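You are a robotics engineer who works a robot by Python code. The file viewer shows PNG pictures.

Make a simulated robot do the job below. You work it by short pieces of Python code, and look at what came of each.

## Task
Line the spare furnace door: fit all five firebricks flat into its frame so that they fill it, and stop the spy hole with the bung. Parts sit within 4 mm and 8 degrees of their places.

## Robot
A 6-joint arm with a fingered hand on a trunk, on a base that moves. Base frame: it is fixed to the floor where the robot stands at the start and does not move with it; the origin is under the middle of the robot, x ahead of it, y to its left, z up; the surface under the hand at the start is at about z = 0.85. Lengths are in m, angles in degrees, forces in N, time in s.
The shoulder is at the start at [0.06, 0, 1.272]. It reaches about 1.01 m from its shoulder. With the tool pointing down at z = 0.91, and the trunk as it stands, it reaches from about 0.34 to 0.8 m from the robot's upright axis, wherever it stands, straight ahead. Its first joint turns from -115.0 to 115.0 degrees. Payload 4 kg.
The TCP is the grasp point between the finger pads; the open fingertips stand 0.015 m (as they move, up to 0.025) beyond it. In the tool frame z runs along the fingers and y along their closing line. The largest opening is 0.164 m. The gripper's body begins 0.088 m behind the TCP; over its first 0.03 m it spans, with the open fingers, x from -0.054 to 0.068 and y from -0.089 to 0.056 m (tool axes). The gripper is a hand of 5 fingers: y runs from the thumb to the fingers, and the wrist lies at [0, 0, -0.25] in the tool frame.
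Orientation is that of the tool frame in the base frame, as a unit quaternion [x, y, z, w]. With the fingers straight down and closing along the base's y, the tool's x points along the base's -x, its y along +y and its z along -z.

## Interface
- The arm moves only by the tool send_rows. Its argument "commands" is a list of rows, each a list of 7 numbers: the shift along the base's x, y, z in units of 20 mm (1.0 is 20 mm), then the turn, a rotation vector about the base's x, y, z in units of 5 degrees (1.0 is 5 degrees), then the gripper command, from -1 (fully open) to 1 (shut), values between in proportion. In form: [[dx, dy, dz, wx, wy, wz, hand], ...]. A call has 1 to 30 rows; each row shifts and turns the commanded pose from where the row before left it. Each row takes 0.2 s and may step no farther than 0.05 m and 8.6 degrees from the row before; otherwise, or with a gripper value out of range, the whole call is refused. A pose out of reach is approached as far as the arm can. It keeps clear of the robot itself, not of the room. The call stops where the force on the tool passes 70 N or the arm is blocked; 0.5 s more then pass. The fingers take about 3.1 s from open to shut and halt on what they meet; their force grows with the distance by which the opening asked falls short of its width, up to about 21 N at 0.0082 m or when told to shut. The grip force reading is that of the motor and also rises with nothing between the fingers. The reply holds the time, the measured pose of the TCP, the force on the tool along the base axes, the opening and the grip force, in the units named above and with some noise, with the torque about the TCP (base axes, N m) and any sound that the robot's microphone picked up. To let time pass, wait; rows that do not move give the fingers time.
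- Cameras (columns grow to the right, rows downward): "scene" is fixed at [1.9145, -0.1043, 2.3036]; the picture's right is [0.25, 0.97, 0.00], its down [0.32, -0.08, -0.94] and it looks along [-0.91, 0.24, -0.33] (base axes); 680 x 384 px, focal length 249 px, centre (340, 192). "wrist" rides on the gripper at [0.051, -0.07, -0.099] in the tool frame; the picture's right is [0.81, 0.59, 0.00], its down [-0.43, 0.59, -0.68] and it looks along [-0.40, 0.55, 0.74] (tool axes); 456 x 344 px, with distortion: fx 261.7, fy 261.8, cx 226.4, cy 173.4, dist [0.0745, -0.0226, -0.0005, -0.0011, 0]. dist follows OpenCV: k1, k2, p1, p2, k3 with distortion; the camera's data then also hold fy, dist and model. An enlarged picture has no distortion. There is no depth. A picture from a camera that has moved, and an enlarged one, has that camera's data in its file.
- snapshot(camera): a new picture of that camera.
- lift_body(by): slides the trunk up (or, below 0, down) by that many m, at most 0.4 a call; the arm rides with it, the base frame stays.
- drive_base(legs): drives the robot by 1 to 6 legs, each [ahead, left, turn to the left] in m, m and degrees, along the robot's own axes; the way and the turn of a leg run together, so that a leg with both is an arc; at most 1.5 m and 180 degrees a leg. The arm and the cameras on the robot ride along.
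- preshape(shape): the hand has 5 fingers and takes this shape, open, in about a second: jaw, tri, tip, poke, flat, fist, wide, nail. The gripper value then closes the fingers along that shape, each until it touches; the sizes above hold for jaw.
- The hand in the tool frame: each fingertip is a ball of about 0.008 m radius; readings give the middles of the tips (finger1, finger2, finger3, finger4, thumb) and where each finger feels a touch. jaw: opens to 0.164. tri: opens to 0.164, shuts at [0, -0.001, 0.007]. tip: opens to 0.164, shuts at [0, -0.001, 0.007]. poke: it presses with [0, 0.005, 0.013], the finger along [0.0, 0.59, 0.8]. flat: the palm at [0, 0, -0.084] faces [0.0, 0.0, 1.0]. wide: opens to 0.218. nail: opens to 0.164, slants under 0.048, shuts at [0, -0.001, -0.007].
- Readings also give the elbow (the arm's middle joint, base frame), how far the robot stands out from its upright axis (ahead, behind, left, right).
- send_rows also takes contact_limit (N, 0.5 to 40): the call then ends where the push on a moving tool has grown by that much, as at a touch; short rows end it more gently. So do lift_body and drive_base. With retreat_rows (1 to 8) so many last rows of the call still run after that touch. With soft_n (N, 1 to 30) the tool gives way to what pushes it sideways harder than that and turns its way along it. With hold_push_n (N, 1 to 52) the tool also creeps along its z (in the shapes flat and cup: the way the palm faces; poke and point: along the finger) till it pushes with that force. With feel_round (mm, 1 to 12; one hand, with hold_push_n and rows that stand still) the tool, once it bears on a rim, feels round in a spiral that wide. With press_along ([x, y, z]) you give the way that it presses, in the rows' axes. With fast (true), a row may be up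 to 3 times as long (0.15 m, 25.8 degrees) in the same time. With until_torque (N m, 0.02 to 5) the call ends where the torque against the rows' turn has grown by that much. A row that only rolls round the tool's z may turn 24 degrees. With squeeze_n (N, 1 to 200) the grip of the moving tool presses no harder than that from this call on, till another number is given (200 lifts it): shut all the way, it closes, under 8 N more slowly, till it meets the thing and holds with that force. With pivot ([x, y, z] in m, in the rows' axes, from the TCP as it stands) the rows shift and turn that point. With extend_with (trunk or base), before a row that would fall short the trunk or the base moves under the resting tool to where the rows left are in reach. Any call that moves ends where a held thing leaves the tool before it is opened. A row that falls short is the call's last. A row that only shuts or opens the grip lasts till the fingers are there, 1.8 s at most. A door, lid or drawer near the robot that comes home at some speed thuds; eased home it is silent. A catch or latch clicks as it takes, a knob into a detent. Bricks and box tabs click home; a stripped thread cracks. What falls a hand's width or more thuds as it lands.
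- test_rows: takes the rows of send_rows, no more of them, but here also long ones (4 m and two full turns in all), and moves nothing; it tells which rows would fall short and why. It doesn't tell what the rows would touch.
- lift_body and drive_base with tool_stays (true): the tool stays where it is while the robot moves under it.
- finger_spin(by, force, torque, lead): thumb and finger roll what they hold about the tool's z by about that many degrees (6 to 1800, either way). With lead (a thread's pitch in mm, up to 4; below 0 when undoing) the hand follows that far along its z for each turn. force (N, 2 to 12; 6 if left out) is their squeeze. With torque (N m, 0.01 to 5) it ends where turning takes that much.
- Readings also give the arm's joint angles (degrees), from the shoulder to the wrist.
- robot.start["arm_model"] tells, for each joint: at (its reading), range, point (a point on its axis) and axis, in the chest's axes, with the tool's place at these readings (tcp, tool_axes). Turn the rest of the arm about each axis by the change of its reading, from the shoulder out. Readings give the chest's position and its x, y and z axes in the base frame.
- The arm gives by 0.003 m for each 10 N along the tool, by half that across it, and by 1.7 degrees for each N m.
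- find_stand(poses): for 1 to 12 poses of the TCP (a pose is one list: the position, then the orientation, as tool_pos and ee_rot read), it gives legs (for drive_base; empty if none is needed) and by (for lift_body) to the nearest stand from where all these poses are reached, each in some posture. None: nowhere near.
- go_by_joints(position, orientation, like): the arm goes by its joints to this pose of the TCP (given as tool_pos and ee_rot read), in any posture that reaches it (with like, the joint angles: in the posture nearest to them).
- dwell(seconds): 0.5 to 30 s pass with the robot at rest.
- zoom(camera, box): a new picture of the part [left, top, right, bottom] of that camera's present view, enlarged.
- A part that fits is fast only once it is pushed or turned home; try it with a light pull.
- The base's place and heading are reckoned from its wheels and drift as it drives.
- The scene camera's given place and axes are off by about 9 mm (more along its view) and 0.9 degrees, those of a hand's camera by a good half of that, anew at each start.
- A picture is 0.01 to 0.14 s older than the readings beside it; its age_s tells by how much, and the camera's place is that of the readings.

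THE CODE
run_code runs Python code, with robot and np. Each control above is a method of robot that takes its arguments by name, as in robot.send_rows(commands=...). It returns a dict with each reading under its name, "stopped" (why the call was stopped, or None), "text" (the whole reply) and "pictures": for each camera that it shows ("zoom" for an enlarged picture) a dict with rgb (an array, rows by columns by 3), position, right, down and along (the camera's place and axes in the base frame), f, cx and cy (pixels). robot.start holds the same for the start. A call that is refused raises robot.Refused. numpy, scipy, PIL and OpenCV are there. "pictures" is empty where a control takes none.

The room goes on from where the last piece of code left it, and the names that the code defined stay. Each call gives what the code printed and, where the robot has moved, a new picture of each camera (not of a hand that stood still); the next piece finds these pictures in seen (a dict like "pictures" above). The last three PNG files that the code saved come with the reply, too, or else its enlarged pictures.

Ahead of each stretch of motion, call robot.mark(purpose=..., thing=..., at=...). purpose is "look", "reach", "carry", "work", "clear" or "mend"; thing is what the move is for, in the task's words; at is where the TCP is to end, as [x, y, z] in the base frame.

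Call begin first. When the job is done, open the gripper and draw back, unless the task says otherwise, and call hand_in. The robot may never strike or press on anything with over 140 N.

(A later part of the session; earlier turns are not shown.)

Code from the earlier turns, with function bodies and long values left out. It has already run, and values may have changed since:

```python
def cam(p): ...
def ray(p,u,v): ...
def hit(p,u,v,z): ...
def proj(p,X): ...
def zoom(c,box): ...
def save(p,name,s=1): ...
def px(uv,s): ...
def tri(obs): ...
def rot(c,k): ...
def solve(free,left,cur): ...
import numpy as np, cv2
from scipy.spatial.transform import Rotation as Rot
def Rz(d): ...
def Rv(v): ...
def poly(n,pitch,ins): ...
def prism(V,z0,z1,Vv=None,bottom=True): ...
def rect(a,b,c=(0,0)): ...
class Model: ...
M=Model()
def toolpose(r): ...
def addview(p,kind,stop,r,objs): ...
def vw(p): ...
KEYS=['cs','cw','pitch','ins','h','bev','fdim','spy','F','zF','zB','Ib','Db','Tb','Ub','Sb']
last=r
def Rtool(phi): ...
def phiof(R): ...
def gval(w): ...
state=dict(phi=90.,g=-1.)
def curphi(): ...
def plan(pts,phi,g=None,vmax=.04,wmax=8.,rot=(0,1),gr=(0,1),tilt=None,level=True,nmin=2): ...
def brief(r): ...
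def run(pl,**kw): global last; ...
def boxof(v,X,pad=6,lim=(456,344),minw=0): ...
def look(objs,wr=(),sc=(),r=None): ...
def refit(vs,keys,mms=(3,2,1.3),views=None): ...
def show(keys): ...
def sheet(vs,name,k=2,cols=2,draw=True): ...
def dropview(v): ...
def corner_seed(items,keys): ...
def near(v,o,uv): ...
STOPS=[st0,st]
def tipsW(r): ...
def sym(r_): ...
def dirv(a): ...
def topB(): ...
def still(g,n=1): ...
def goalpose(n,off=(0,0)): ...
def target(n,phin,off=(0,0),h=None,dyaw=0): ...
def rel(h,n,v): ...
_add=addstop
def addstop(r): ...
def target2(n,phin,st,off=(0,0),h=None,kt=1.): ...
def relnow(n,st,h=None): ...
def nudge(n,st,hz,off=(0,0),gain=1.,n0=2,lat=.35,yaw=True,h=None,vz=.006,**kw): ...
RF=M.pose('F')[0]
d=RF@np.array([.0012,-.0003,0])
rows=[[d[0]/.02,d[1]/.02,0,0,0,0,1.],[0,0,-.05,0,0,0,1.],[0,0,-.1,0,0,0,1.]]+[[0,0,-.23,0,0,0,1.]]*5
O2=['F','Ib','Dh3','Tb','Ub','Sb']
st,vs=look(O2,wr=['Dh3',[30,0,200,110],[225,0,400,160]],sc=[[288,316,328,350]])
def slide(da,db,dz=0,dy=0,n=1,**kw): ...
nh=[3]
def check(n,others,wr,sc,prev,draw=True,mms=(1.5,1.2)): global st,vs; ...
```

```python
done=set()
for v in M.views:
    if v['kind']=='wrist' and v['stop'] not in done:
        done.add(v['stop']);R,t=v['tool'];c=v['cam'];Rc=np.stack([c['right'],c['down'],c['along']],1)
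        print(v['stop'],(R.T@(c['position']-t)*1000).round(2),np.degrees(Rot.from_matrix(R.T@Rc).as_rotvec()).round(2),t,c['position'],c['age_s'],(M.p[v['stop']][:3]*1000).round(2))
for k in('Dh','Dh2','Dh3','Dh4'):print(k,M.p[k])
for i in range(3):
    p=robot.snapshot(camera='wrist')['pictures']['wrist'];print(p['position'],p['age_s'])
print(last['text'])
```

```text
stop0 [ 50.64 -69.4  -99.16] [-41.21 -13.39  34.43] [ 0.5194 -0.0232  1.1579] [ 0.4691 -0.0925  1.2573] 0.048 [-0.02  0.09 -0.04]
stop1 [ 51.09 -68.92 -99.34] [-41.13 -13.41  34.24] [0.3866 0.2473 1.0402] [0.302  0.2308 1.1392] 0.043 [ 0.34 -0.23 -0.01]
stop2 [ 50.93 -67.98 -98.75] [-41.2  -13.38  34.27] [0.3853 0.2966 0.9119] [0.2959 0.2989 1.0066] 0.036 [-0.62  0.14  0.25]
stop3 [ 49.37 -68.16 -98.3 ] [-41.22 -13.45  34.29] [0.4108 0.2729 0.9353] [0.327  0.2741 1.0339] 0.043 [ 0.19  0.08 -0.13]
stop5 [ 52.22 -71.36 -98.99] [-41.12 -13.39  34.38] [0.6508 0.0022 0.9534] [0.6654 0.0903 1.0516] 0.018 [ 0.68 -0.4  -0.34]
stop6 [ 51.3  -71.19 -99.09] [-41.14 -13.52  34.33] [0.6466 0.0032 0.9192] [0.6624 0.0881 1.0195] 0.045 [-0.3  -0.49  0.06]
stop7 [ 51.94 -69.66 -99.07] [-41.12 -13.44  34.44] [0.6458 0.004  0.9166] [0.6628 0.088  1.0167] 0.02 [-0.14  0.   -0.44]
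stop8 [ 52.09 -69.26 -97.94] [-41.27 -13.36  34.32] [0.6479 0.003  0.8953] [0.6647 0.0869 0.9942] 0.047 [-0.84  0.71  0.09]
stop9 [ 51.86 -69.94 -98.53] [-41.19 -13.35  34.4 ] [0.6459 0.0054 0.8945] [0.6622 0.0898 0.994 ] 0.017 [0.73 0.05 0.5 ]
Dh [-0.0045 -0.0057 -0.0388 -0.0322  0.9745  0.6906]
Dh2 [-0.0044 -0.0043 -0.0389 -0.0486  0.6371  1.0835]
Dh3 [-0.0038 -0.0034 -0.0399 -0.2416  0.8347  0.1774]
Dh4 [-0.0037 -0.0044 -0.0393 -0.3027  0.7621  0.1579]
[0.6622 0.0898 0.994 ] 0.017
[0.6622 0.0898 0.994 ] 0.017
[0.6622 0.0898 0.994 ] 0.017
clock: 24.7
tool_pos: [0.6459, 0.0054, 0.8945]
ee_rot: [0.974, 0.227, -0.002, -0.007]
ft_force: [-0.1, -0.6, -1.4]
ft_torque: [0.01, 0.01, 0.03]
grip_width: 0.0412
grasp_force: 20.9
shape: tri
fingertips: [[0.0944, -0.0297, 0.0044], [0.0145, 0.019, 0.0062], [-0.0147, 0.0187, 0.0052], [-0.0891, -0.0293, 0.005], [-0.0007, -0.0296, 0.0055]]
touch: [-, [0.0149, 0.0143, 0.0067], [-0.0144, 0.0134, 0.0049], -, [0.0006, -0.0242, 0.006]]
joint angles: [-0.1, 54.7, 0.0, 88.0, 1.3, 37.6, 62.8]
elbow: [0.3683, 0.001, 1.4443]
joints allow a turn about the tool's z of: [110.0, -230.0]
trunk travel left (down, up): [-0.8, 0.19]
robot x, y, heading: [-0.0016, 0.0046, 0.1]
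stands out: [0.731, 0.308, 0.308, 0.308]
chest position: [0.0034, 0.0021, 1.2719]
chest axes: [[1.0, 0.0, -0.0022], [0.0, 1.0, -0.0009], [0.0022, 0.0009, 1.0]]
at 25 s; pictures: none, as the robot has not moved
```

```python
# define each stop's tool pose from the wrist camera's given pose, so that a held brick keeps one pose in the hand
Rtc=Rot.from_rotvec(np.radians([-41.18,-13.41,34.35])).as_matrix();ctc=np.array([.0511,-.0699,-.0989])
def tool_from_cam(c):
    Rc=np.stack([c['right'],c['down'],c['along']],1);Rc=Rot.from_matrix(Rc).as_matrix();R=Rc@Rtc.T;return R,np.array(c['position'])-R@ctc
TOOL={}
for v in M.views:
    if v['kind']=='wrist': TOOL[v['stop']]=tool_from_cam(v['cam'])
for v in M.views: v['tool']=TOOL[v['stop']]
SG=np.array([.0007]*3+[.08]*3)
for s_ in STOPS: M.prior[s_]=(np.zeros(6),SG)
def addview(p,kind,stop,r,objs):
    v=dict(rgb=p['rgb'],cam=cam(p),kind=kind,stop=stop,tool=TOOL[stop],objs=list(objs),sig=.3 if kind=='scene' else .25);M.views.append(v);return v
def addstop(r):
    k=_add(r);M.prior[k]=(np.zeros(6),SG);TOOL[k]=tool_from_cam(robot.snapshot(camera='wrist')['pictures']['wrist']);return k
def relv(n,st,h): return rel(h,n,dict(tool=TOOL[st],stop=st))
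M.fit(KEYS+STOPS);show(['cs','cw','F','zF','zB','Dh','Dh2','Dh3','Dh4']+STOPS)
slide(0,-.8,-.5,n=2)
robot.mark(purpose='clear',thing='short firebrick',at=(toolpose(last)[1]+[0,0,.05]).tolist())
run(still(gval(.062)))
M.add('Df',[-.04,.04,0],[.005,.005,3]);KEYS.append('Df');OBJ=['F','Ib','Df','Tb','Ub','Sb']
st,vs=look(OBJ,wr=['Df',[225,0,400,160]],sc=[[288,316,328,350]]);STOPS.append(st)
refit(vs,KEYS+STOPS,(2,1.3));show(['Df',st]);sheet(vs,'a.png',k=1)
```

```text
cs [-0.0024 -0.0009  0.0046  0.0482  0.4915 -0.0712] [0.0034 0.0022 0.0035 0.0337 0.123  0.0575]
cw [ 0.0089  0.      0.0067  0.2938 -0.0685  0.1867] [0.0005 0.0008 0.0009 0.0461 0.0991 0.1034]
F [ 0.702  -0.0078 26.1034] [0.0005 0.0006 0.1326]
zF [0.8545] [0.001]
zB [0.8579] [0.001]
Dh [-0.0033 -0.0042 -0.0389  0.0045  0.9846  0.5673] [0.0005 0.0005 0.001  0.1689 0.1432 0.1408]
Dh2 [-0.0036 -0.0045 -0.0391  0.0607  0.6794  1.097 ] [0.0005 0.0005 0.001  0.2115 0.2311 0.2361]
Dh3 [-0.0027 -0.0044 -0.0391 -0.2818  0.7144  0.1558] [0.0005 0.0005 0.001  0.2228 0.2153 0.2612]
Dh4 [-0.0028 -0.0045 -0.039  -0.2813  0.6998  0.0735] [0.0005 0.0005 0.001  0.2224 0.2122 0.2604]
stop0 [-0.      0.0002 -0.0001 -0.0754  0.0509 -0.0166] [0.0006 0.0006 0.0005 0.048  0.0583 0.0443]
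stop1 [ 0.0004 -0.0003 -0.     -0.0209  0.0553 -0.0593] [0.0004 0.0004 0.0003 0.0524 0.0508 0.0433]
stop2 [-0.0008  0.0001  0.0004  0.0195  0.0637  0.0258] [0.0005 0.0004 0.0003 0.063  0.0512 0.0498]
stop3 [ 0.0002  0.0001 -0.0002 -0.0175  0.0104  0.0013] [0.0004 0.0004 0.0004 0.0776 0.0784 0.0756]
stop5 [ 0.0006 -0.0005 -0.0003 -0.0723  0.0542  0.0311] [0.0003 0.0003 0.0003 0.0558 0.0627 0.0488]
stop6 [-0.0002 -0.0004 -0.     -0.0499 -0.0177 -0.    ] [0.0003 0.0003 0.0003 0.0712 0.0727 0.0632]
stop7 [-0.0001 -0.     -0.0005 -0.0603  0.0107  0.0406] [0.0003 0.0003 0.0003 0.0728 0.0753 0.0654]
stop8 [-0.0008  0.0007  0.0001 -0.003  -0.0063 -0.015 ] [0.0003 0.0003 0.0004 0.0771 0.0744 0.072 ]
stop9 [ 0.0008  0.      0.0006 -0.0297 -0.0101 -0.0163] [0.0003 0.0003 0.0004 0.0764 0.0739 0.0699]
t 25.6 stop None pos [0.6475 0.0045 0.8951] phi -63.76 tilt [0.84 0.43] F [-0.2, 0.3, -2.2] T [-0.05, 0.0, -0.01] w 0.0412 gf 21.0
   fingertips: [[0.0944, -0.0297, 0.0044], [0.0145, 0.019, 0.0062], [-0.0145, 0.0191, 0.0046], [-0.0891, -0.0293, 0.005], [-0.0007, -0.0296, 0.0055]] | touch: [-, [0.0149, 0.0135, 0.0051], [-0.0158, 0.0143, 0.0053], -, [-0.0005, -0.0237, 0.0054]] | joint angles: [-0.1, 54.8, 0.0, 87.8, 1.3, 37.7, 62.8] | joints allow a turn about the tool's z of: [110.0, -230.0]
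t 27.2 stop None pos [0.6482 0.0044 0.8939] phi -63.76 tilt [0.84 0.43] F [-0.5, -1.4, -0.8] T [0.0, -0.03, -0.01] w 0.0625 gf 0.0
   mean force: [0.16, -0.15, 0.08] | fingertips: [[0.1085, -0.0346, -0.0066], [0.0231, 0.0316, 0.0075], [-0.0235, 0.0315, 0.0062], [-0.1126, -0.037, -0.0112], [0.0006, -0.0393, 0.006]] | joint angles: [0.0, 54.9, 0.0, 87.6, 1.3, 37.8, 62.8] | joints allow a turn about the tool's z of: [110.0, -230.0]
wrist {'F': 12, 'Df': 12} 0.5 0.11
wrist {'F': 8, 'Df': 6} 0.3 0.08
scene {'F': 40, 'Df': 12} 0.32 0.15
Df [-0.0394  0.0402 -0.3932] [0.0002 0.0002 0.2043]
stop10 [ 0.0002  0.0004 -0.0001 -0.0175 -0.0039 -0.0124] [0.0003 0.0003 0.0003 0.0764 0.0769 0.0752]
at 27 s; pictures: scene, wrist, a.png
```

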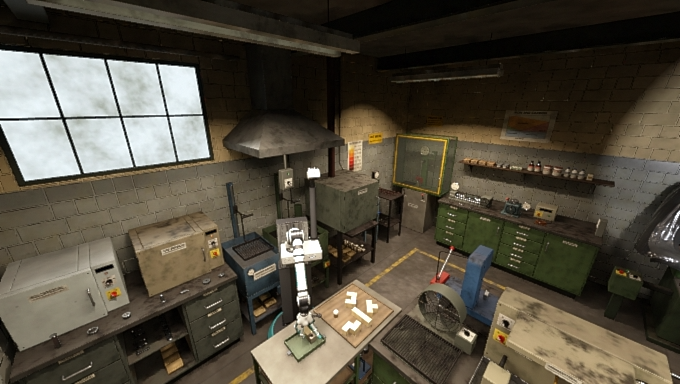

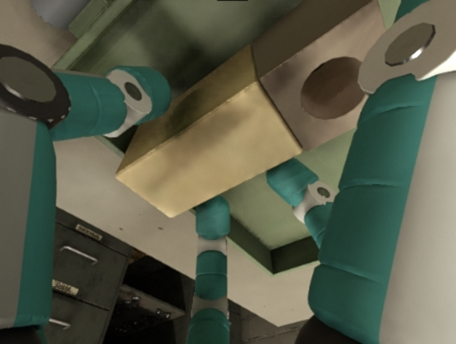

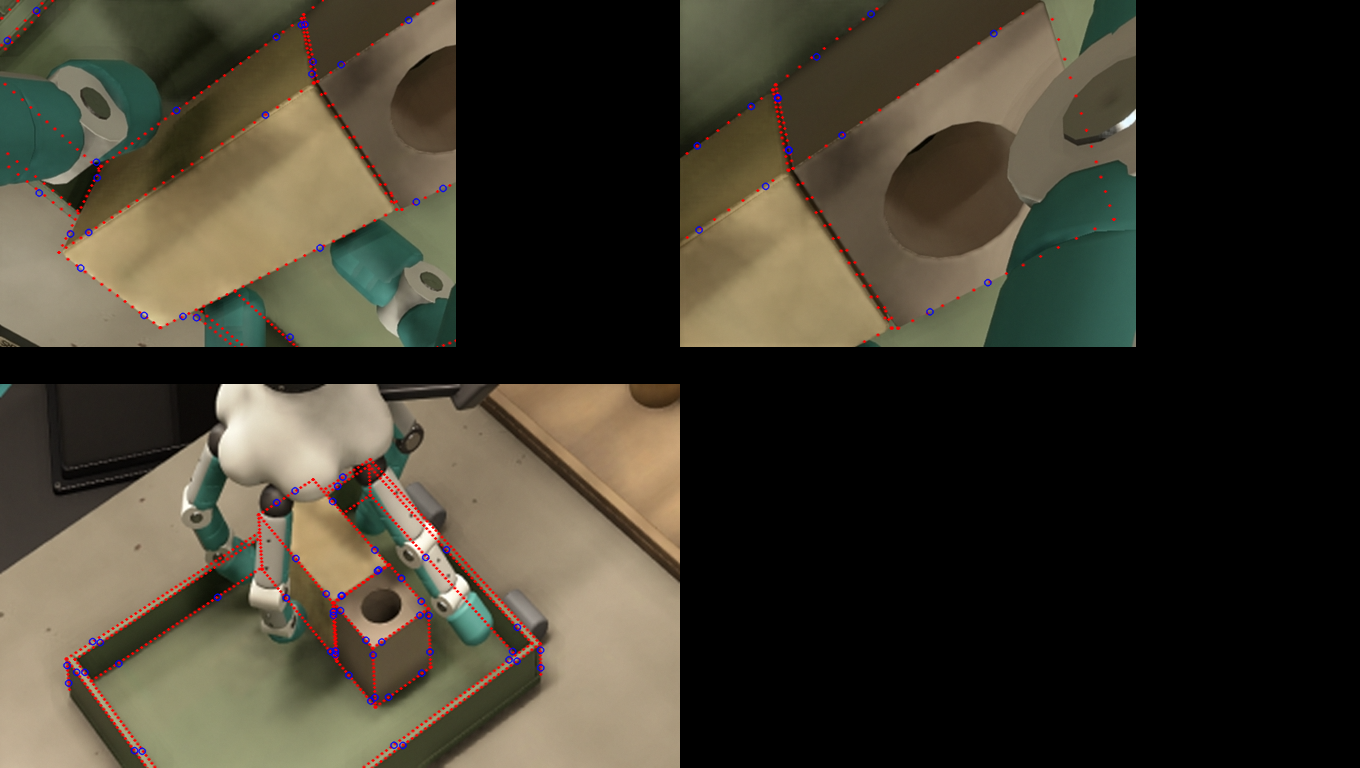

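```python
STOPCLK={st:last['clock']}
_as=addstop
def addstop(r):
    k=_as(r);STOPCLK[k]=r['clock'];return k
raw_toolpose=toolpose
def toolpose(r):
    for k,c in STOPCLK.items():
        if c==r['clock']: return M.tool(dict(tool=TOOL[k],stop=k))
    R,t=raw_toolpose(r);return R,t+np.array([.0007,.0007,0])
def topB(): return M.p['zB'][0]+.0447
t_=M.p['Tb'];phi=t_[2];tg=np.array([t_[0],t_[1],topB()-.008+.0065])+.005*dirv(phi);print(tg,phi)
robot.mark(purpose='reach',thing='T-shaped firebrick',at=tg.tolist())
p0=toolpose(last)[1]
pl=plan([p0+[0,0,.07],p0+[0,0,.12],p0+[0,.05,.12],tg+[0,-.03,.13],tg+[0,0,.10],tg+[0,0,.04]],phi,gval(.112),vmax=.04,rot=(.2,.85),gr=(.2,.7))
print(len(pl[0]),robot.test_rows(commands=pl[0])['text']);print((np.cumsum(np.array(pl[0])[:,:3],0)*20).round(0)[:6])
run(pl)
st,vs=look(OBJ,wr=['Tb','Ib','Ub'],sc=[[345,288,390,322]]);STOPS.append(st)
refit(vs,KEYS+STOPS,(2.5,1.3));show(['cw','Tb',st]);sheet(vs,'a.png',k=1)
```

```text
[0.5709 0.5015 0.9006] -107.35692350201333
20 every row is in reach
fingertips at the last pose, as now bent (base frame): [[0.684, 0.502, 0.948], [0.582, 0.464, 0.934], [0.539, 0.478, 0.935], [0.473, 0.57, 0.952], [0.581, 0.538, 0.935]]
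[[ -0.   0.   4.]
 [ -0.   0.  18.]
 [ -0.   1.  39.]
 [ -1.  11.  68.]
 [ -5.  41.  91.]
 [-11.  77. 102.]]
t 31.8 stop None pos [0.5718 0.5015 0.9396] phi -107.38 tilt [ 0.21 -0.15] F [0.0, 0.2, -0.3] T [-0.01, -0.01, 0.04] w 0.1127 gf 0.1
   fingertips: [[0.1085, -0.0351, -0.0075], [0.0382, 0.0527, 0.0073], [-0.0368, 0.0513, 0.0068], [-0.1128, -0.0361, -0.0099], [-0.0007, -0.0638, 0.0061]] | joint angles: [-44.4, 68.6, 0.0, 52.1, 0.0, 59.0, 151.7] | joints allow a turn about the tool's z of: [20.0, -320.0]
wrist {'Tb': 30, 'Ub': 4, 'Ib': 4} 0.33 0.13
wrist {'Tb': 28, 'Ub': 6, 'Ib': 8} 0.23 0.11
wrist {'Tb': 4, 'Ub': 28, 'Ib': 2} 0.29 0.17
scene {'Tb': 24, 'Ub': 26, 'Sb': 4, 'Ib': 14} 0.32 0.14
cw [ 0.0089  0.      0.0067  0.3213 -0.0512  0.1906] [0.0003 0.0007 0.0008 0.0414 0.062  0.0614]
Tb [   0.5722    0.5064 -107.3741] [0.0006 0.0005 0.0953]
stop11 [ 0.0001 -0.0001 -0.0006  0.0251 -0.0882 -0.0826] [0.0006 0.0006 0.0003 0.0593 0.0575 0.0495]
at 32 s; pictures: scene, wrist, a.png
```

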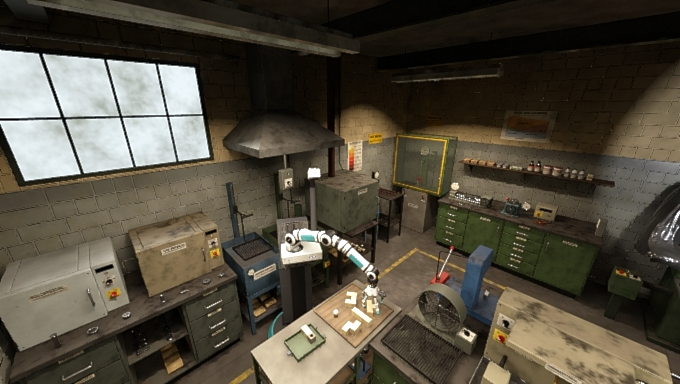

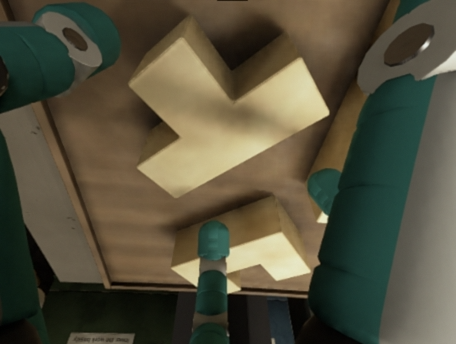

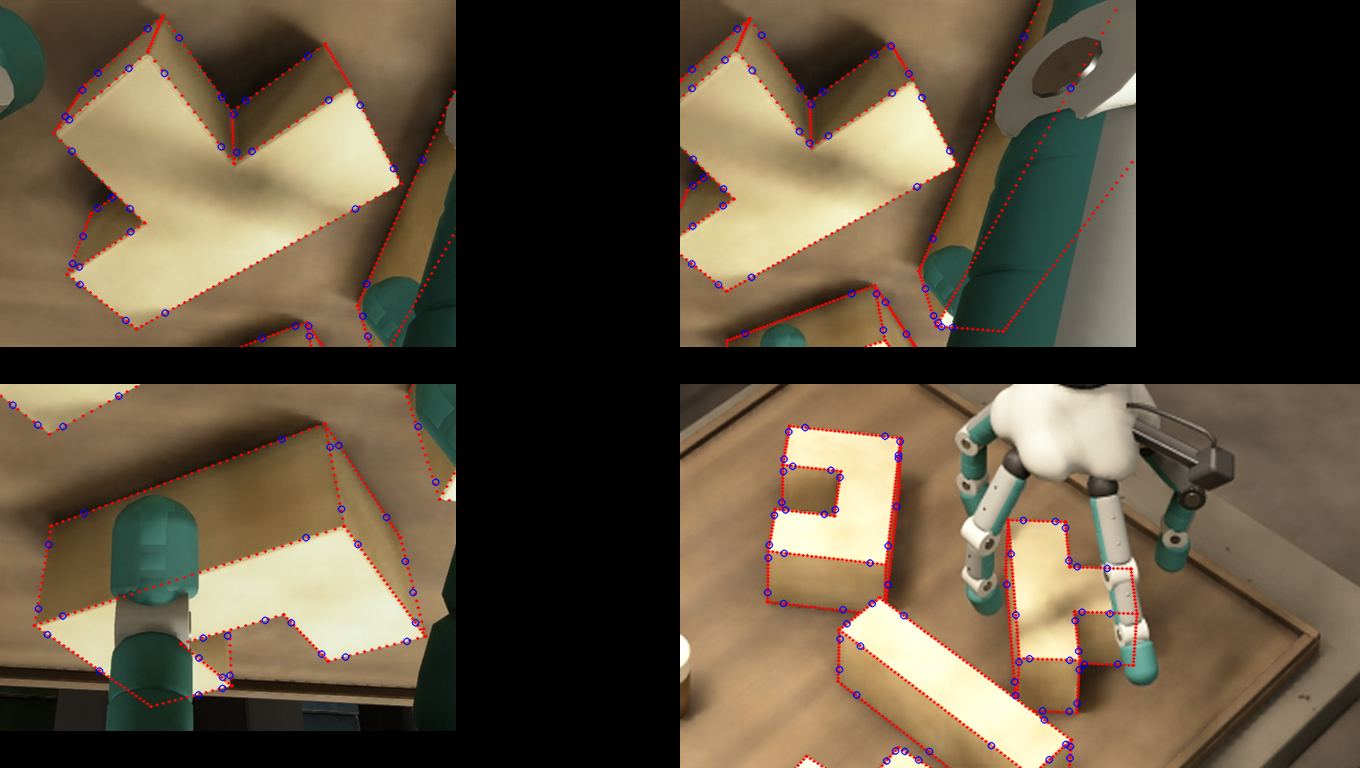

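```python
t_=M.p['Tb'];phi=t_[2];tg=np.array([t_[0],t_[1],topB()-.008+.0065])+.005*dirv(phi)
run(plan([tg+[0,0,.025],tg],phi,gval(.108),vmax=.012),contact_limit=6)
if not last['stopped'] and abs(last['ft_force'][2])<3:
    run(still(1.,3),squeeze_n=13)
```

```text
t 33.9 stop None pos [0.5701 0.5032 0.9013] phi -107.38 tilt [ 0.1  -0.13] F [0.8, -0.3, -0.2] T [-0.01, 0.0, 0.01] w 0.1089 gf 0.1
   fingertips: [[0.1073, -0.0351, -0.0059], [0.0363, 0.0502, 0.0074], [-0.0359, 0.0514, 0.0074], [-0.1135, -0.0373, -0.0105], [-0.0002, -0.063, 0.0061]] | joint angles: [-44.5, 72.9, 0.0, 49.5, 0.0, 57.4, 151.8] | joints allow a turn about the tool's z of: [20.0, -320.0]
t 36.9 stop None pos [0.5696 0.503  0.9011] phi -107.38 tilt [ 0.1  -0.13] F [-0.4, -0.1, -0.2] T [0.01, -0.02, -0.03] w 0.0826 gf 13.0
   mean force: [-0.1, -0.07, 0.04] | fingertips: [[0.092, -0.0301, 0.0038], [0.0285, 0.0397, 0.0068], [-0.0295, 0.0408, 0.006], [-0.0893, -0.0289, 0.0055], [0.0002, -0.0486, 0.0055]] | touch: [-, [0.0291, 0.0355, 0.007], [-0.0289, 0.0351, 0.0054], -, [0.0005, -0.0444, 0.006]] | joint angles: [-44.6, 72.8, 0.0, 49.8, 0.0, 57.2, 151.9] | joints allow a turn about the tool's z of: [20.0, -320.0]
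at 37 s; pictures: scene, wrist
```

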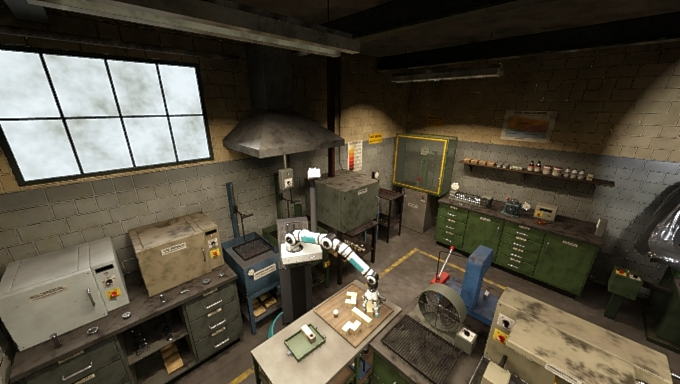

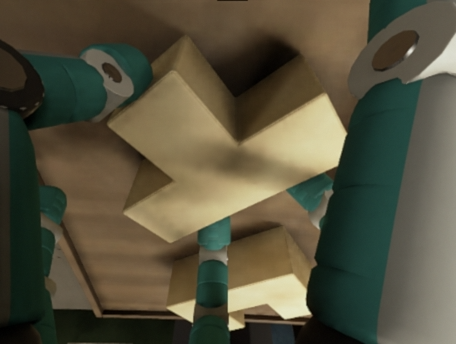

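```python
def held_init(n,board,others,sc):
    global st,vs
    st=addstop(last);STOPS.append(st);v=dict(tool=TOOL[st],stop=st);R,t=M.tool(v);Ru=R@np.diag([-1.,1,-1]);Rb,tb=M.pose(board);Rr=Ru.T@Rb
    h=n+'h';M.add(h,[*(Ru.T@(tb-t)),np.degrees(np.arctan2(Rr[1,0],Rr[0,0])),0,0],[.01,.01,.01,5,3,3])
    st,vs=look([h]+others,wr=[h],sc=[[h]]);refit(vs,[h,st],(3,2,1.3),vs);show([h])
    sheet(vs,'b.png',k=1)
    for v in vs: dropview(v)
    return h
held_init('T','Tb',['Ib','Ub','Sb'],None)
q=M.p['Th'].copy();q[4:]=0;M.p['Th']=q
tg,phi,tilt=target('T',26);print(tg,phi,tilt)
robot.mark(purpose='carry',thing='T-shaped firebrick',at=tg.tolist())
p0=toolpose(last)[1]
pl=plan([p0+[0,0,.09],p0+[0,0,.14],p0+[0.03,-.06,.13],tg+[-.01,.06,.15],tg+[0,0,.12],tg+[0,0,.056]],phi,1.,vmax=.036,rot=(.15,.93))
print(len(pl[0]),robot.test_rows(commands=pl[0])['text']);print((np.cumsum(np.array(pl[0])[:,:6],0)*[20,20,20,5,5,5]).round(0)[:7])
run(pl,squeeze_n=200)
hT=check('T',['Df','Ib','Ub','Sb'],['H',[0,150,220,344],[200,0,400,160]],[[288,316,334,356]],'Th',mms=(3,2,1.3))
```

```text
wrist {'Ub': 2, 'Th': 28, 'Ib': 2} 0.2 0.1
scene {'Ub': 12, 'Th': 24, 'Ib': 10} 0.41 0.17
Th [-0.0005 -0.0044 -0.0436 90.0408 -0.0577 -0.1184] [0.0002 0.0002 0.0002 0.1121 0.1825 0.1596]
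[0.7421 0.0114 0.8981] 26.090099003730145 [0. 0. 0.]
25 every row is in reach
fingertips at the last pose, as now bent (base frame): [[0.675, 0.081, 0.95], [0.765, 0.055, 0.948], [0.79, 0.003, 0.949], [0.755, -0.082, 0.95], [0.698, -0.01, 0.949]]
[[  0.  -0.   3.   0.   0.  -0.]
 [  0.  -0.  12.   0.   0.  -0.]
 [  0.  -0.  27.   0.   0.  -0.]
 [  1.  -1.  47.   0.   0.   0.]
 [  3.  -7.  73.   0.   0.   3.]
 [ 11. -26.  97.  -0.   0.   8.]
 [ 21. -53. 111.  -0.   0.  16.]]
t 42.3 stop None pos [0.7433 0.0119 0.9544] phi 25.83 tilt [-0.39  0.24] F [0.7, -0.2, -3.0] T [-0.01, -0.03, -0.02] w 0.0818 gf 21.0
   fingertips: [[0.0887, -0.0289, 0.0049], [0.03, 0.0399, 0.0065], [-0.0285, 0.0376, 0.0055], [-0.0893, -0.0289, 0.0055], [-0.0002, -0.0499, 0.0063]] | touch: [-, [0.0286, 0.0337, 0.0058], [-0.0287, 0.0328, 0.0058], -, [-0.0004, -0.0448, 0.0063]] | joint angles: [-1.0, 61.0, 0.0, 64.3, -0.4, 54.7, -24.6] | joints allow a turn about the tool's z of: [190.0, -140.0]
wrist {'Th5': 30, 'F': 16} 0.92 0.12
wrist {'Th5': 10, 'F': 4} 0.83 0.12
wrist {'Th5': 10, 'F': 12} 1.03 0.08
scene {'Th5': 22, 'Sb': 8, 'F': 18, 'Df': 4} 0.65 0.17
wrist {'Th5': 30, 'F': 16} 0.37 0.11
wrist {'Th5': 10, 'F': 4} 0.29 0.11
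wrist {'Th5': 14, 'F': 14, 'Df': 2} 0.14 0.07
scene {'Th5': 22, 'Sb': 8, 'F': 24, 'Df': 4} 0.33 0.11
Th5 [-0.0004 -0.0059 -0.0439 89.8098  0.2768  0.0621] [0.0003 0.0003 0.001  0.1145 0.1738 0.1312]
stop14 [-0.0007 -0.0007  0.0005  0.0175  0.0091  0.0067] [0.0004 0.0004 0.0003 0.0606 0.0755 0.0702]
REL [-1.47 -0.53 56.92 -0.51  0.02  0.2 ]
at 42 s; pictures: scene, wrist, b.png, a.png
```

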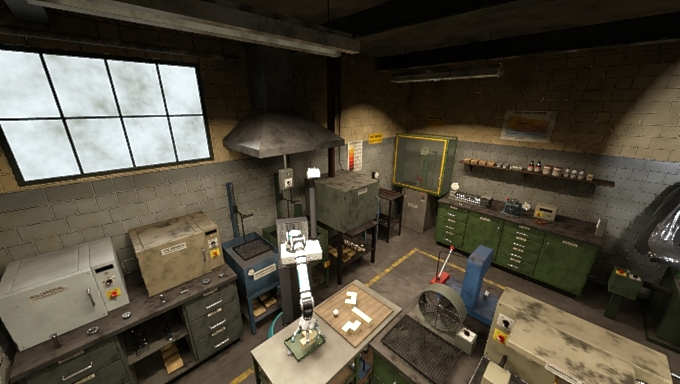

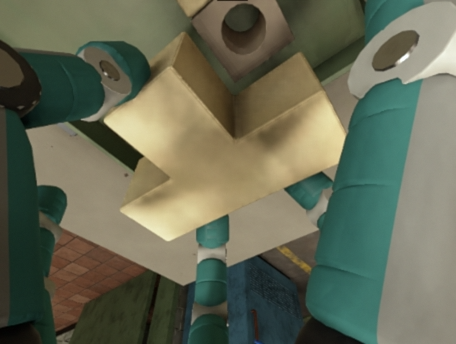

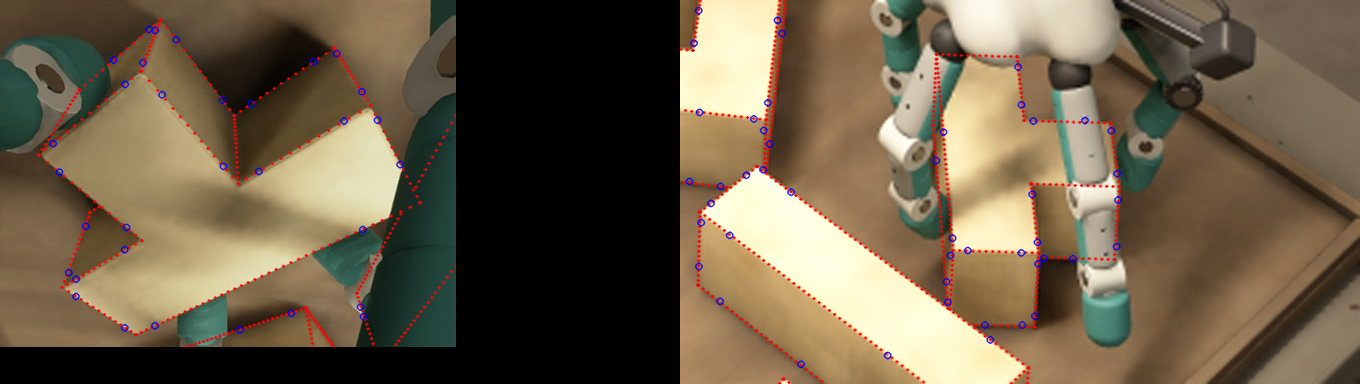

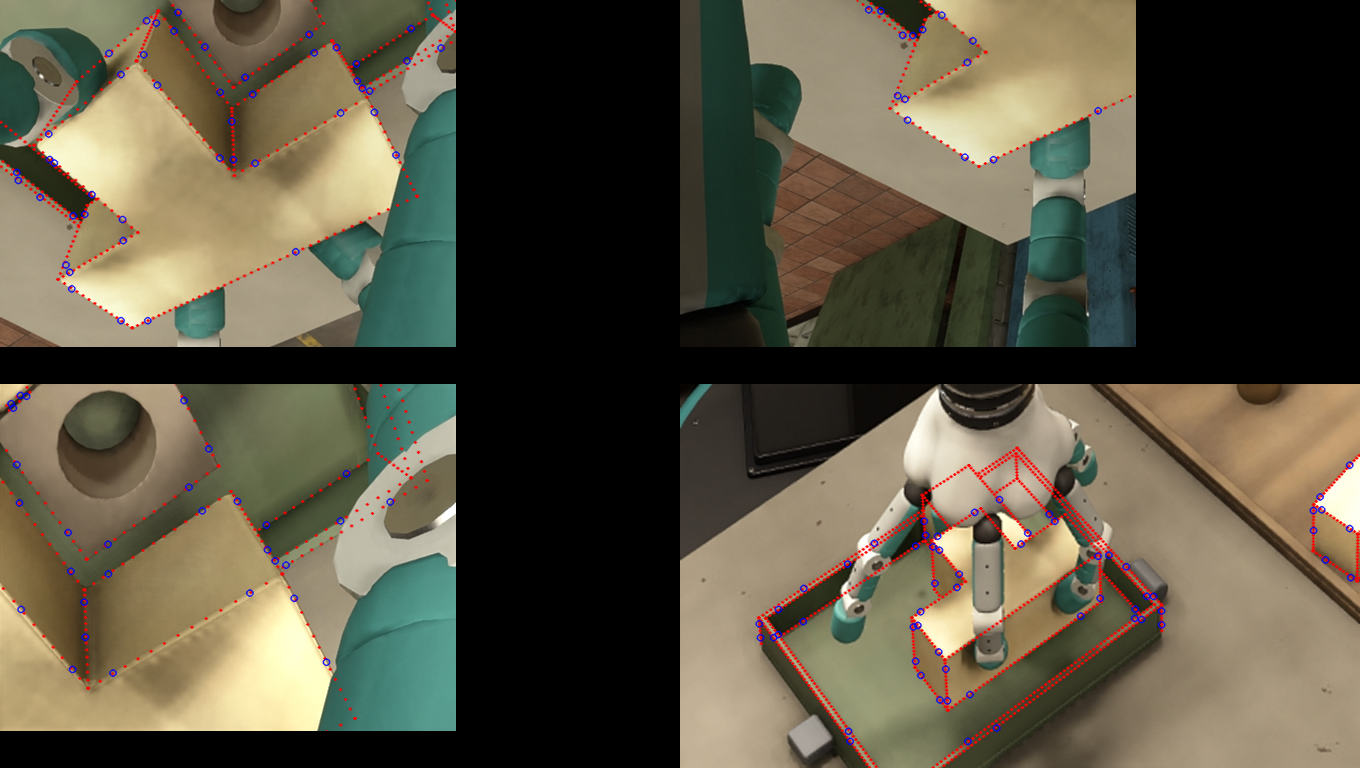

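```python
M.add('zero',np.zeros(6))
def relnow(n,st,h=None):
    return rel(h or n+'h',n,dict(tool=toolpose(last),stop='zero'))
print(relv('T',st,hT),relnow('T',st,hT))
r=nudge('T',st,.027,off=(.0004,-.0002),gain=.8,lat=.3,h=hT,vz=.005,contact_limit=4)
hT=check('T',['Df','Ib','Ub','Sb'],['H',[150,0,400,160]],[[288,316,334,356]],hT,mms=(2,1.5,1.2))
```

```text
[-0.59 -0.25 56.41 -0.52  0.02  0.22] [-0.59 -0.25 56.41 -0.52  0.02  0.22]
t 44.0 stop None pos [0.7421 0.0118 0.9271] phi 26.24 tilt [0.16 0.04] F [-0.4, -0.1, -2.5] T [-0.04, 0.0, -0.02] w 0.0819 gf 21.1
   fingertips: [[0.0887, -0.0289, 0.0049], [0.0296, 0.0382, 0.0053], [-0.0285, 0.0376, 0.0055], [-0.0893, -0.0289, 0.0055], [-0.0002, -0.0499, 0.0063]] | touch: [-, [0.0291, 0.0333, 0.0061], [-0.028, 0.0334, 0.0059], -, [0.0, -0.0449, 0.0055]] | joint angles: [-0.9, 63.8, 0.0, 63.4, 0.1, 52.6, -25.5] | joints allow a turn about the tool's z of: [190.0, -140.0]
REL [-1.46  0.23 28.66 -0.12 -0.31 -0.22]
wrist {'Th6': 26, 'F': 16, 'Df': 2} 0.64 0.14
wrist {'Th6': 20, 'F': 10, 'Df': 4} 0.45 0.1
scene {'Sb': 8, 'Th6': 22, 'F': 24, 'Df': 2} 0.41 0.16
wrist {'Th6': 26, 'F': 16} 0.3 0.09
wrist {'Th6': 20, 'F': 10, 'Df': 4} 0.34 0.07
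scene {'Sb': 8, 'Th6': 24, 'F': 28, 'Df': 4} 0.38 0.17
Th6 [-0.0002 -0.0059 -0.0441 89.6614  0.2425 -0.0287] [0.0003 0.0003 0.001  0.1191 0.1931 0.1512]
stop15 [ 0.0002 -0.     -0.0008  0.0767 -0.0202 -0.0364] [0.0004 0.0003 0.0003 0.0612 0.0751 0.0697]
REL [-0.9   0.24 27.89 -0.07 -0.27 -0.03]
at 44 s; pictures: scene, wrist, a.png
```

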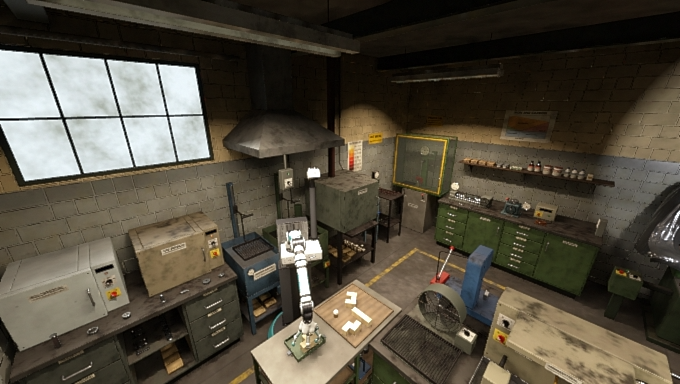

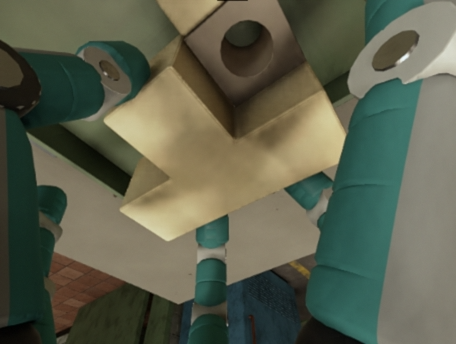

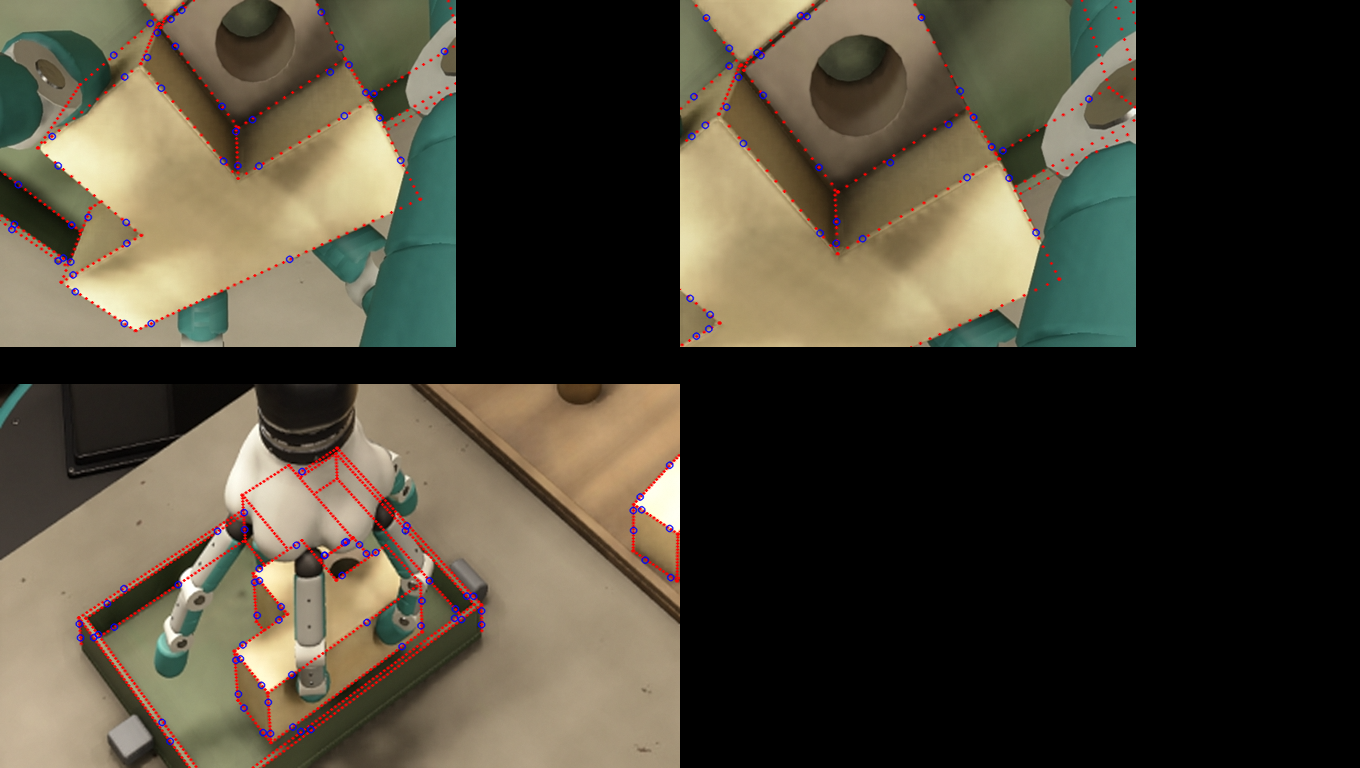

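```python
def path(steps,**kw):
    RF=M.pose('F')[0];rows=[]
    for s in steps:
        d=RF@np.array(s[:3])/20;rows.append([float(d[0]),float(d[1]),float(d[2]),0,0,float(s[3]/5) if len(s)>3 else 0,state['g']])
    return run((rows,state['phi'],state['g']),**kw)
path([(.3,0,-4),(.1,0,-4.5),(.5,0,-5),(.5,0,-5),(0,0,-5),(0,0,-4),(0,0,-3)],contact_limit=4)
hT=check('T',['Df','Ib','Ub','Sb'],['H',[150,0,400,160]],[[288,316,334,356]],hT,mms=(2,1.5,1.2))
```

```text
t 46.2 stop stopped in row 7: the force on the tool changed by as much as was asked; the commanded pose now lies on the row's line, as far along as the tool got pos [0.7445 0.0118 0.8989] phi 26.24 tilt [0.06 0.1 ] F [0.2, 0.4, -1.7] T [-0.01, 0.04, 0.01] w 0.0822 gf 20.8
   fingertips: [[0.0887, -0.0289, 0.0049], [0.0281, 0.0381, 0.0065], [-0.0285, 0.0376, 0.0055], [-0.0893, -0.0289, 0.0055], [-0.0002, -0.0499, 0.0063]] | touch: [-, [0.0293, 0.0329, 0.007], [-0.0282, 0.033, 0.0063], -, [-0.0004, -0.0466, 0.0061]] | joint angles: [-0.9, 67.3, 0.0, 61.3, 0.1, 51.4, -25.4] | joints allow a turn about the tool's z of: [190.0, -140.0] | stopped in row 7: the force on the tool changed by as much as was asked; the commanded pose now lies on the row's line, as far along as the tool got
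wrist {'Th7': 20, 'F': 16, 'Df': 4} 0.65 0.15
wrist {'Th7': 16, 'F': 8, 'Df': 2} 0.51 0.09
scene {'Sb': 8, 'Th7': 20, 'F': 24, 'Df': 2} 0.53 0.16
wrist {'Th7': 20, 'F': 16, 'Df': 4} 0.24 0.11
wrist {'Th7': 16, 'F': 8, 'Df': 2} 0.42 0.1
scene {'Sb': 8, 'Th7': 20, 'F': 24, 'Df': 2} 0.29 0.15
Th7 [-0.0005 -0.0063 -0.0438 89.918   0.185  -0.0217] [0.0003 0.0003 0.001  0.1236 0.2134 0.1506]
stop16 [-0.0009 -0.0003  0.0005 -0.0094 -0.0068 -0.0318] [0.0003 0.0003 0.0003 0.0719 0.0744 0.067 ]
REL [ 0.19 -0.35  0.15  0.06 -0.11  0.01]
at 46 s; pictures: scene, wrist, a.png
```

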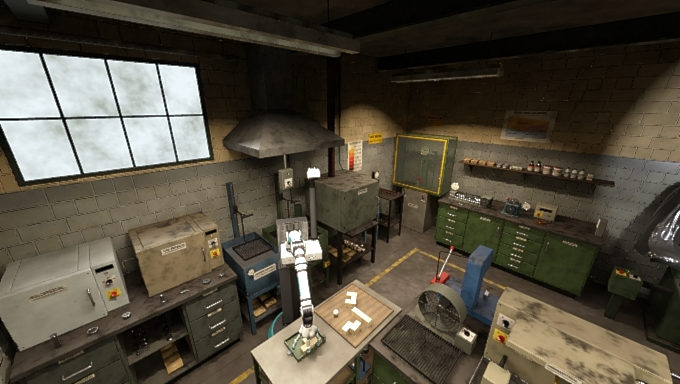

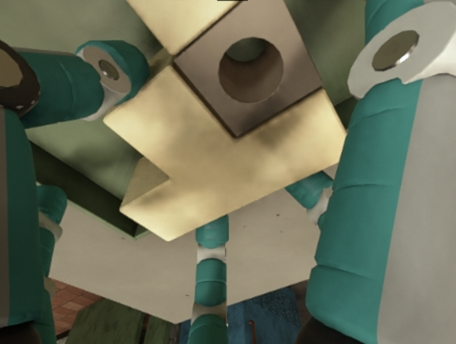

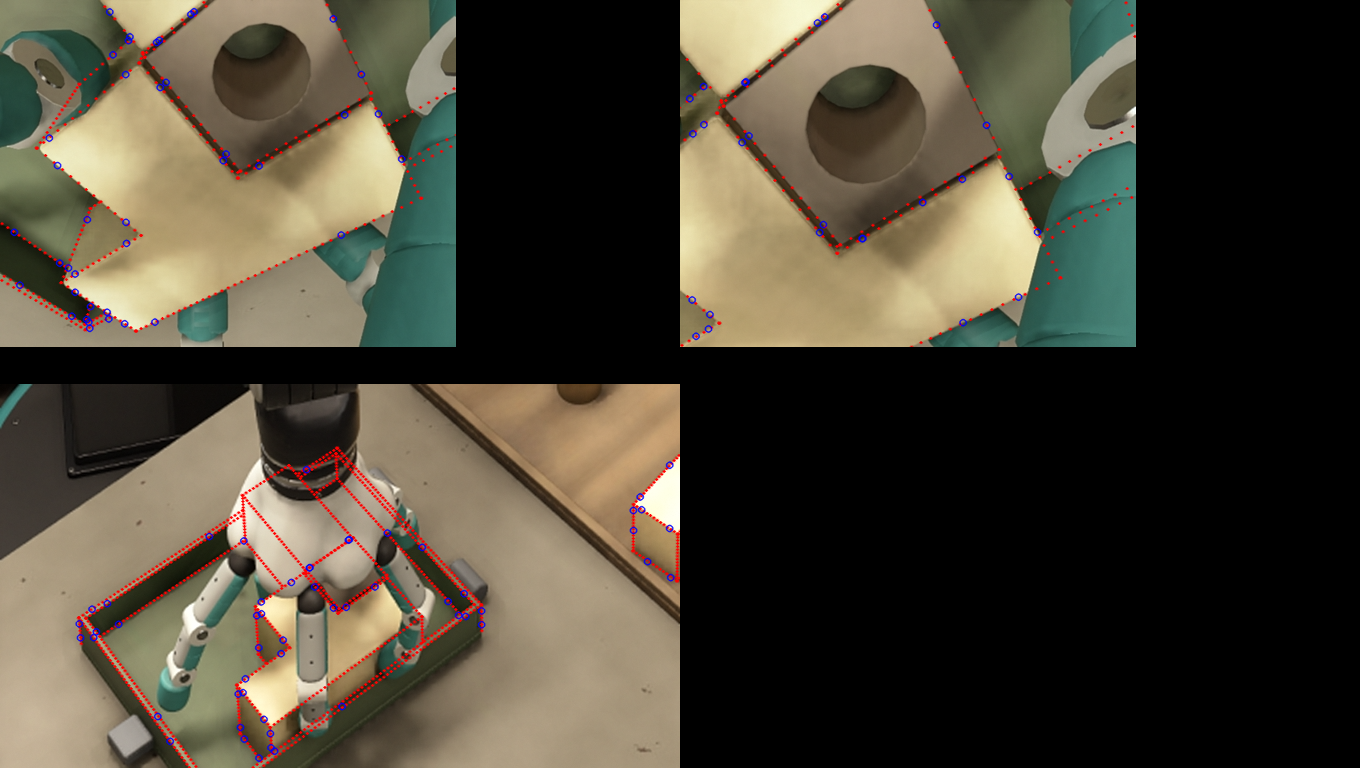

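```python
robot.mark(purpose='clear',thing='T-shaped firebrick',at=(toolpose(last)[1]+[0,0,.05]).tolist())
run(still(gval(.102)))
M.add('Tf',[.04,0,0],[.005,.005,3]);KEYS.append('Tf');OBJ=['F','Ib','Df','Tf','Ub','Sb']
st,vs=look(OBJ,wr=['Tf',[150,0,400,160]],sc=[[288,316,334,356]]);STOPS.append(st)
refit(vs,KEYS+STOPS,(2,1.3));show(['Df','Tf','F'])
def wpoly(o):
    R,t=M.pose(o);return (poly(o[0],.04,.00075)@R[:2,:2].T+t[:2]).astype(np.float32)
def clear(tcp,phi,w,objs):
    R=Rtool(phi);pts={'grip':sym(w/2+.008),'parked':np.array([[.113,-.036,0],[-.113,-.036,0]]),'mid':np.array([[.1,-.033,0],[-.1,-.033,0]]),'hold':np.array([[.089,-.029,0],[-.089,-.029,0]])}
    for k,Pn in pts.items():
        W=Pn@R.T+tcp;print('  ',k,[min((round(-cv2.pointPolygonTest(wpoly(o)*1000,(float(q[0]*1000),float(q[1]*1000)),True)),o) for o in objs) for q in W])
i_=M.p['Ib']
for phi in(i_[2]-90,i_[2]+90):
    print('I',phi);clear(np.array([*i_[:2],0])+.004*dirv(phi),phi,.068,['Ub','Sb'])
u_=M.p['Ub'];print('U');clear(np.array([*u_[:2],0])+.005*dirv(u_[2]),u_[2],.108,['Ib','Sb'])
```

```text
t 47.9 stop None pos [0.7444 0.0119 0.8988] phi 26.24 tilt [0.16 0.04] F [-0.9, 0.6, -0.4] T [-0.05, 0.0, -0.01] w 0.1025 gf 0.0
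   mean force: [0.28, 0.05, -0.2] | fingertips: [[0.1112, -0.0364, -0.0095], [0.035, 0.0478, 0.0068], [-0.0352, 0.048, 0.0069], [-0.112, -0.0364, -0.0111], [-0.0007, -0.059, 0.0066]] | joint angles: [-0.9, 67.3, 0.0, 61.3, 0.2, 51.3, -25.5] | joints allow a turn about the tool's z of: [190.0, -140.0]
wrist {'Tf': 22, 'F': 20, 'Df': 4} 0.39 0.12
wrist {'Tf': 14, 'F': 10, 'Df': 2} 0.4 0.08
scene {'Tf': 22, 'Sb': 8, 'F': 22, 'Df': 2} 0.32 0.15
Df [-0.0391  0.0403 -0.4029] [0.0001 0.0001 0.1734]
Tf [ 0.0401 -0.0003  0.0989] [0.0001 0.0001 0.1072]
F [ 0.7023 -0.0074 26.195 ] [0.0003 0.0003 0.058 ]
I -60.45202666779595
   grip [(21, 'Sb'), (41, 'Sb'), (95, 'Ub')]
   parked [(110, 'Sb'), (-2, 'Ub')]
   mid [(100, 'Sb'), (8, 'Ub')]
   hold [(91, 'Sb'), (18, 'Ub')]
I 119.54797333220405
   grip [(70, 'Ub'), (96, 'Sb'), (25, 'Sb')]
   parked [(49, 'Ub'), (70, 'Sb')]
   mid [(55, 'Ub'), (59, 'Sb')]
   hold [(58, 'Ub'), (52, 'Sb')]
U
   grip [(105, 'Ib'), (155, 'Ib'), (90, 'Ib')]
   parked [(-10, 'Ib'), (201, 'Ib')]
   mid [(0, 'Ib'), (188, 'Ib')]
   hold [(10, 'Ib'), (177, 'Ib')]
at 48 s; pictures: scene, wrist, 169_zoom.png, 170_zoom.png, 172_zoom.png
```

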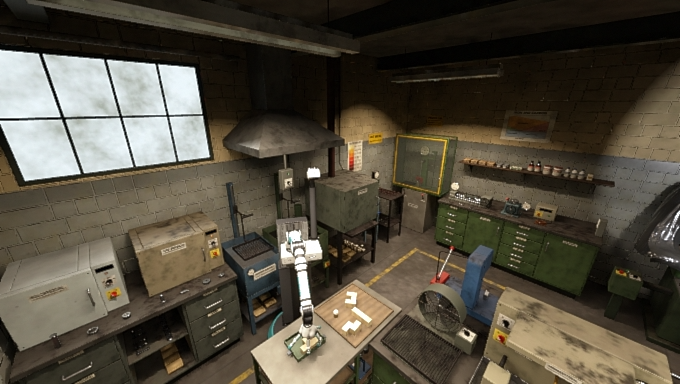

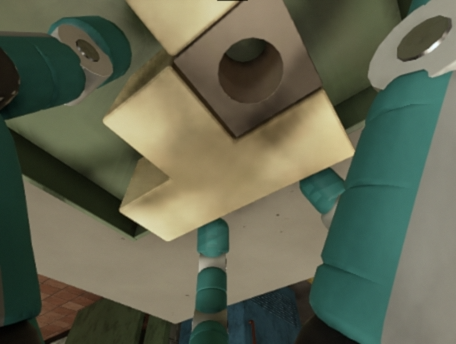

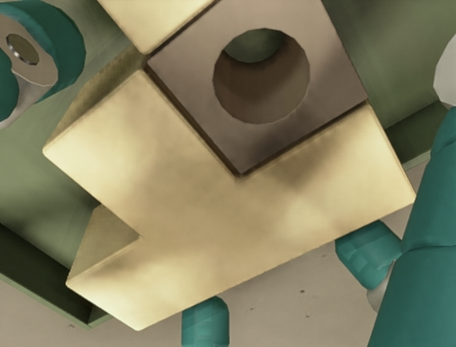

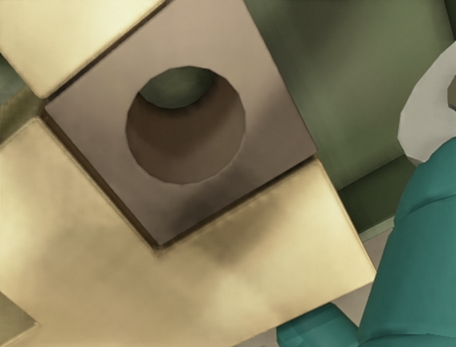

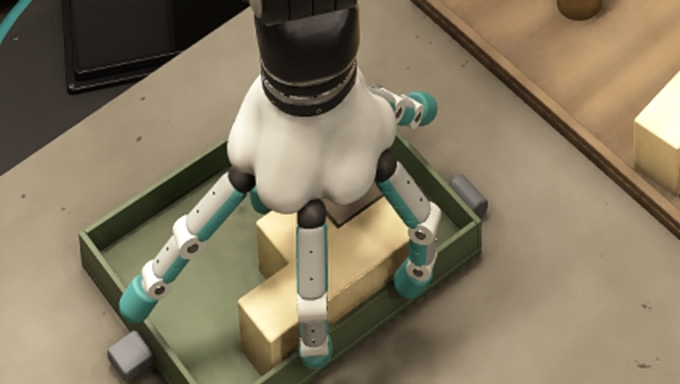

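```python
i_=M.p['Ib'];phi=i_[2]+90;tg=np.array([i_[0],i_[1],topB()-.0065+.006])+.004*dirv(phi);print(tg,phi)
robot.mark(purpose='reach',thing='long firebrick',at=tg.tolist())
p0=toolpose(last)[1]
pl=plan([p0+[0,0,.07],p0+[0,0,.11],p0+[-.01,.05,.11],tg+[0,-.03,.12],tg+[0,0,.09],tg+[0,0,.04]],phi,gval(.07),vmax=.04,rot=(.2,.88),gr=(.22,.7))
print(len(pl[0]),robot.test_rows(commands=pl[0])['text']);print((np.cumsum(np.array(pl[0])[:,:6],0)*[20,20,20,5,5,5]).round(0)[:6])
run(pl)
st,vs=look(OBJ,wr=['Ib'],sc=[[335,295,385,335],[283,322,329,364]]);STOPS.append(st)
refit(vs,KEYS+STOPS,(2.5,1.3));show(['cw','Ib','Df','Tf',st]);sheet(vs,'a.png',k=1)
```

```text
[0.6228 0.4079 0.9015] 119.54797333220405
20 every row is in reach
fingertips at the last pose, as now bent (base frame): [[0.543, 0.321, 0.949], [0.568, 0.432, 0.934], [0.629, 0.466, 0.934], [0.738, 0.43, 0.952], [0.651, 0.356, 0.933]]
[[ -0.   0.   4.  -0.  -0.  -0.]
 [ -0.   0.  15.  -0.  -0.  -0.]
 [ -0.   1.  33.  -0.  -0.  -0.]
 [ -2.   6.  58.  -0.  -0.  -0.]
 [ -8.  27.  81.  -0.  -0.   2.]
 [-17.  56.  93.  -0.  -0.   9.]]
t 52.3 stop None pos [0.6208 0.4082 0.9404] phi 119.91 tilt [-0.14  0.08] F [0.0, 0.7, 0.4] T [0.03, 0.0, -0.02] w 0.0707 gf 0.0
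   fingertips: [[0.1129, -0.0363, -0.0116], [0.0257, 0.0352, 0.0075], [-0.0246, 0.0351, 0.0071], [-0.113, -0.0374, -0.0116], [0.0002, -0.0425, 0.0059]] | joint angles: [-35.8, 64.2, 0.0, 60.3, 0.1, 55.5, -84.0] | joints allow a turn about the tool's z of: [250.0, -80.0]
wrist {'Sb': 6, 'Ib': 12} 0.13 0.09
scene {'Ub': 14, 'Sb': 32, 'Ib': 16} 0.37 0.16
scene {'Tf': 26, 'Sb': 2, 'F': 28, 'Df': 12} 0.3 0.14
cw [ 0.0088 -0.0001  0.0062  0.3244 -0.0043  0.1799] [0.0002 0.0007 0.0007 0.038  0.0499 0.048 ]
Ib [ 0.625   0.4044 29.5234] [0.0003 0.0003 0.0748]
Df [-0.0391  0.0403 -0.4209] [0.0001 0.0001 0.1443]
Tf [ 0.04   -0.0003  0.0967] [0.0001 0.0001 0.0883]
stop18 [-0.0005  0.0001  0.0004 -0.0111  0.0174 -0.022 ] [0.0004 0.0004 0.0003 0.0776 0.0771 0.0686]
at 52 s; pictures: scene, wrist, a.png
```

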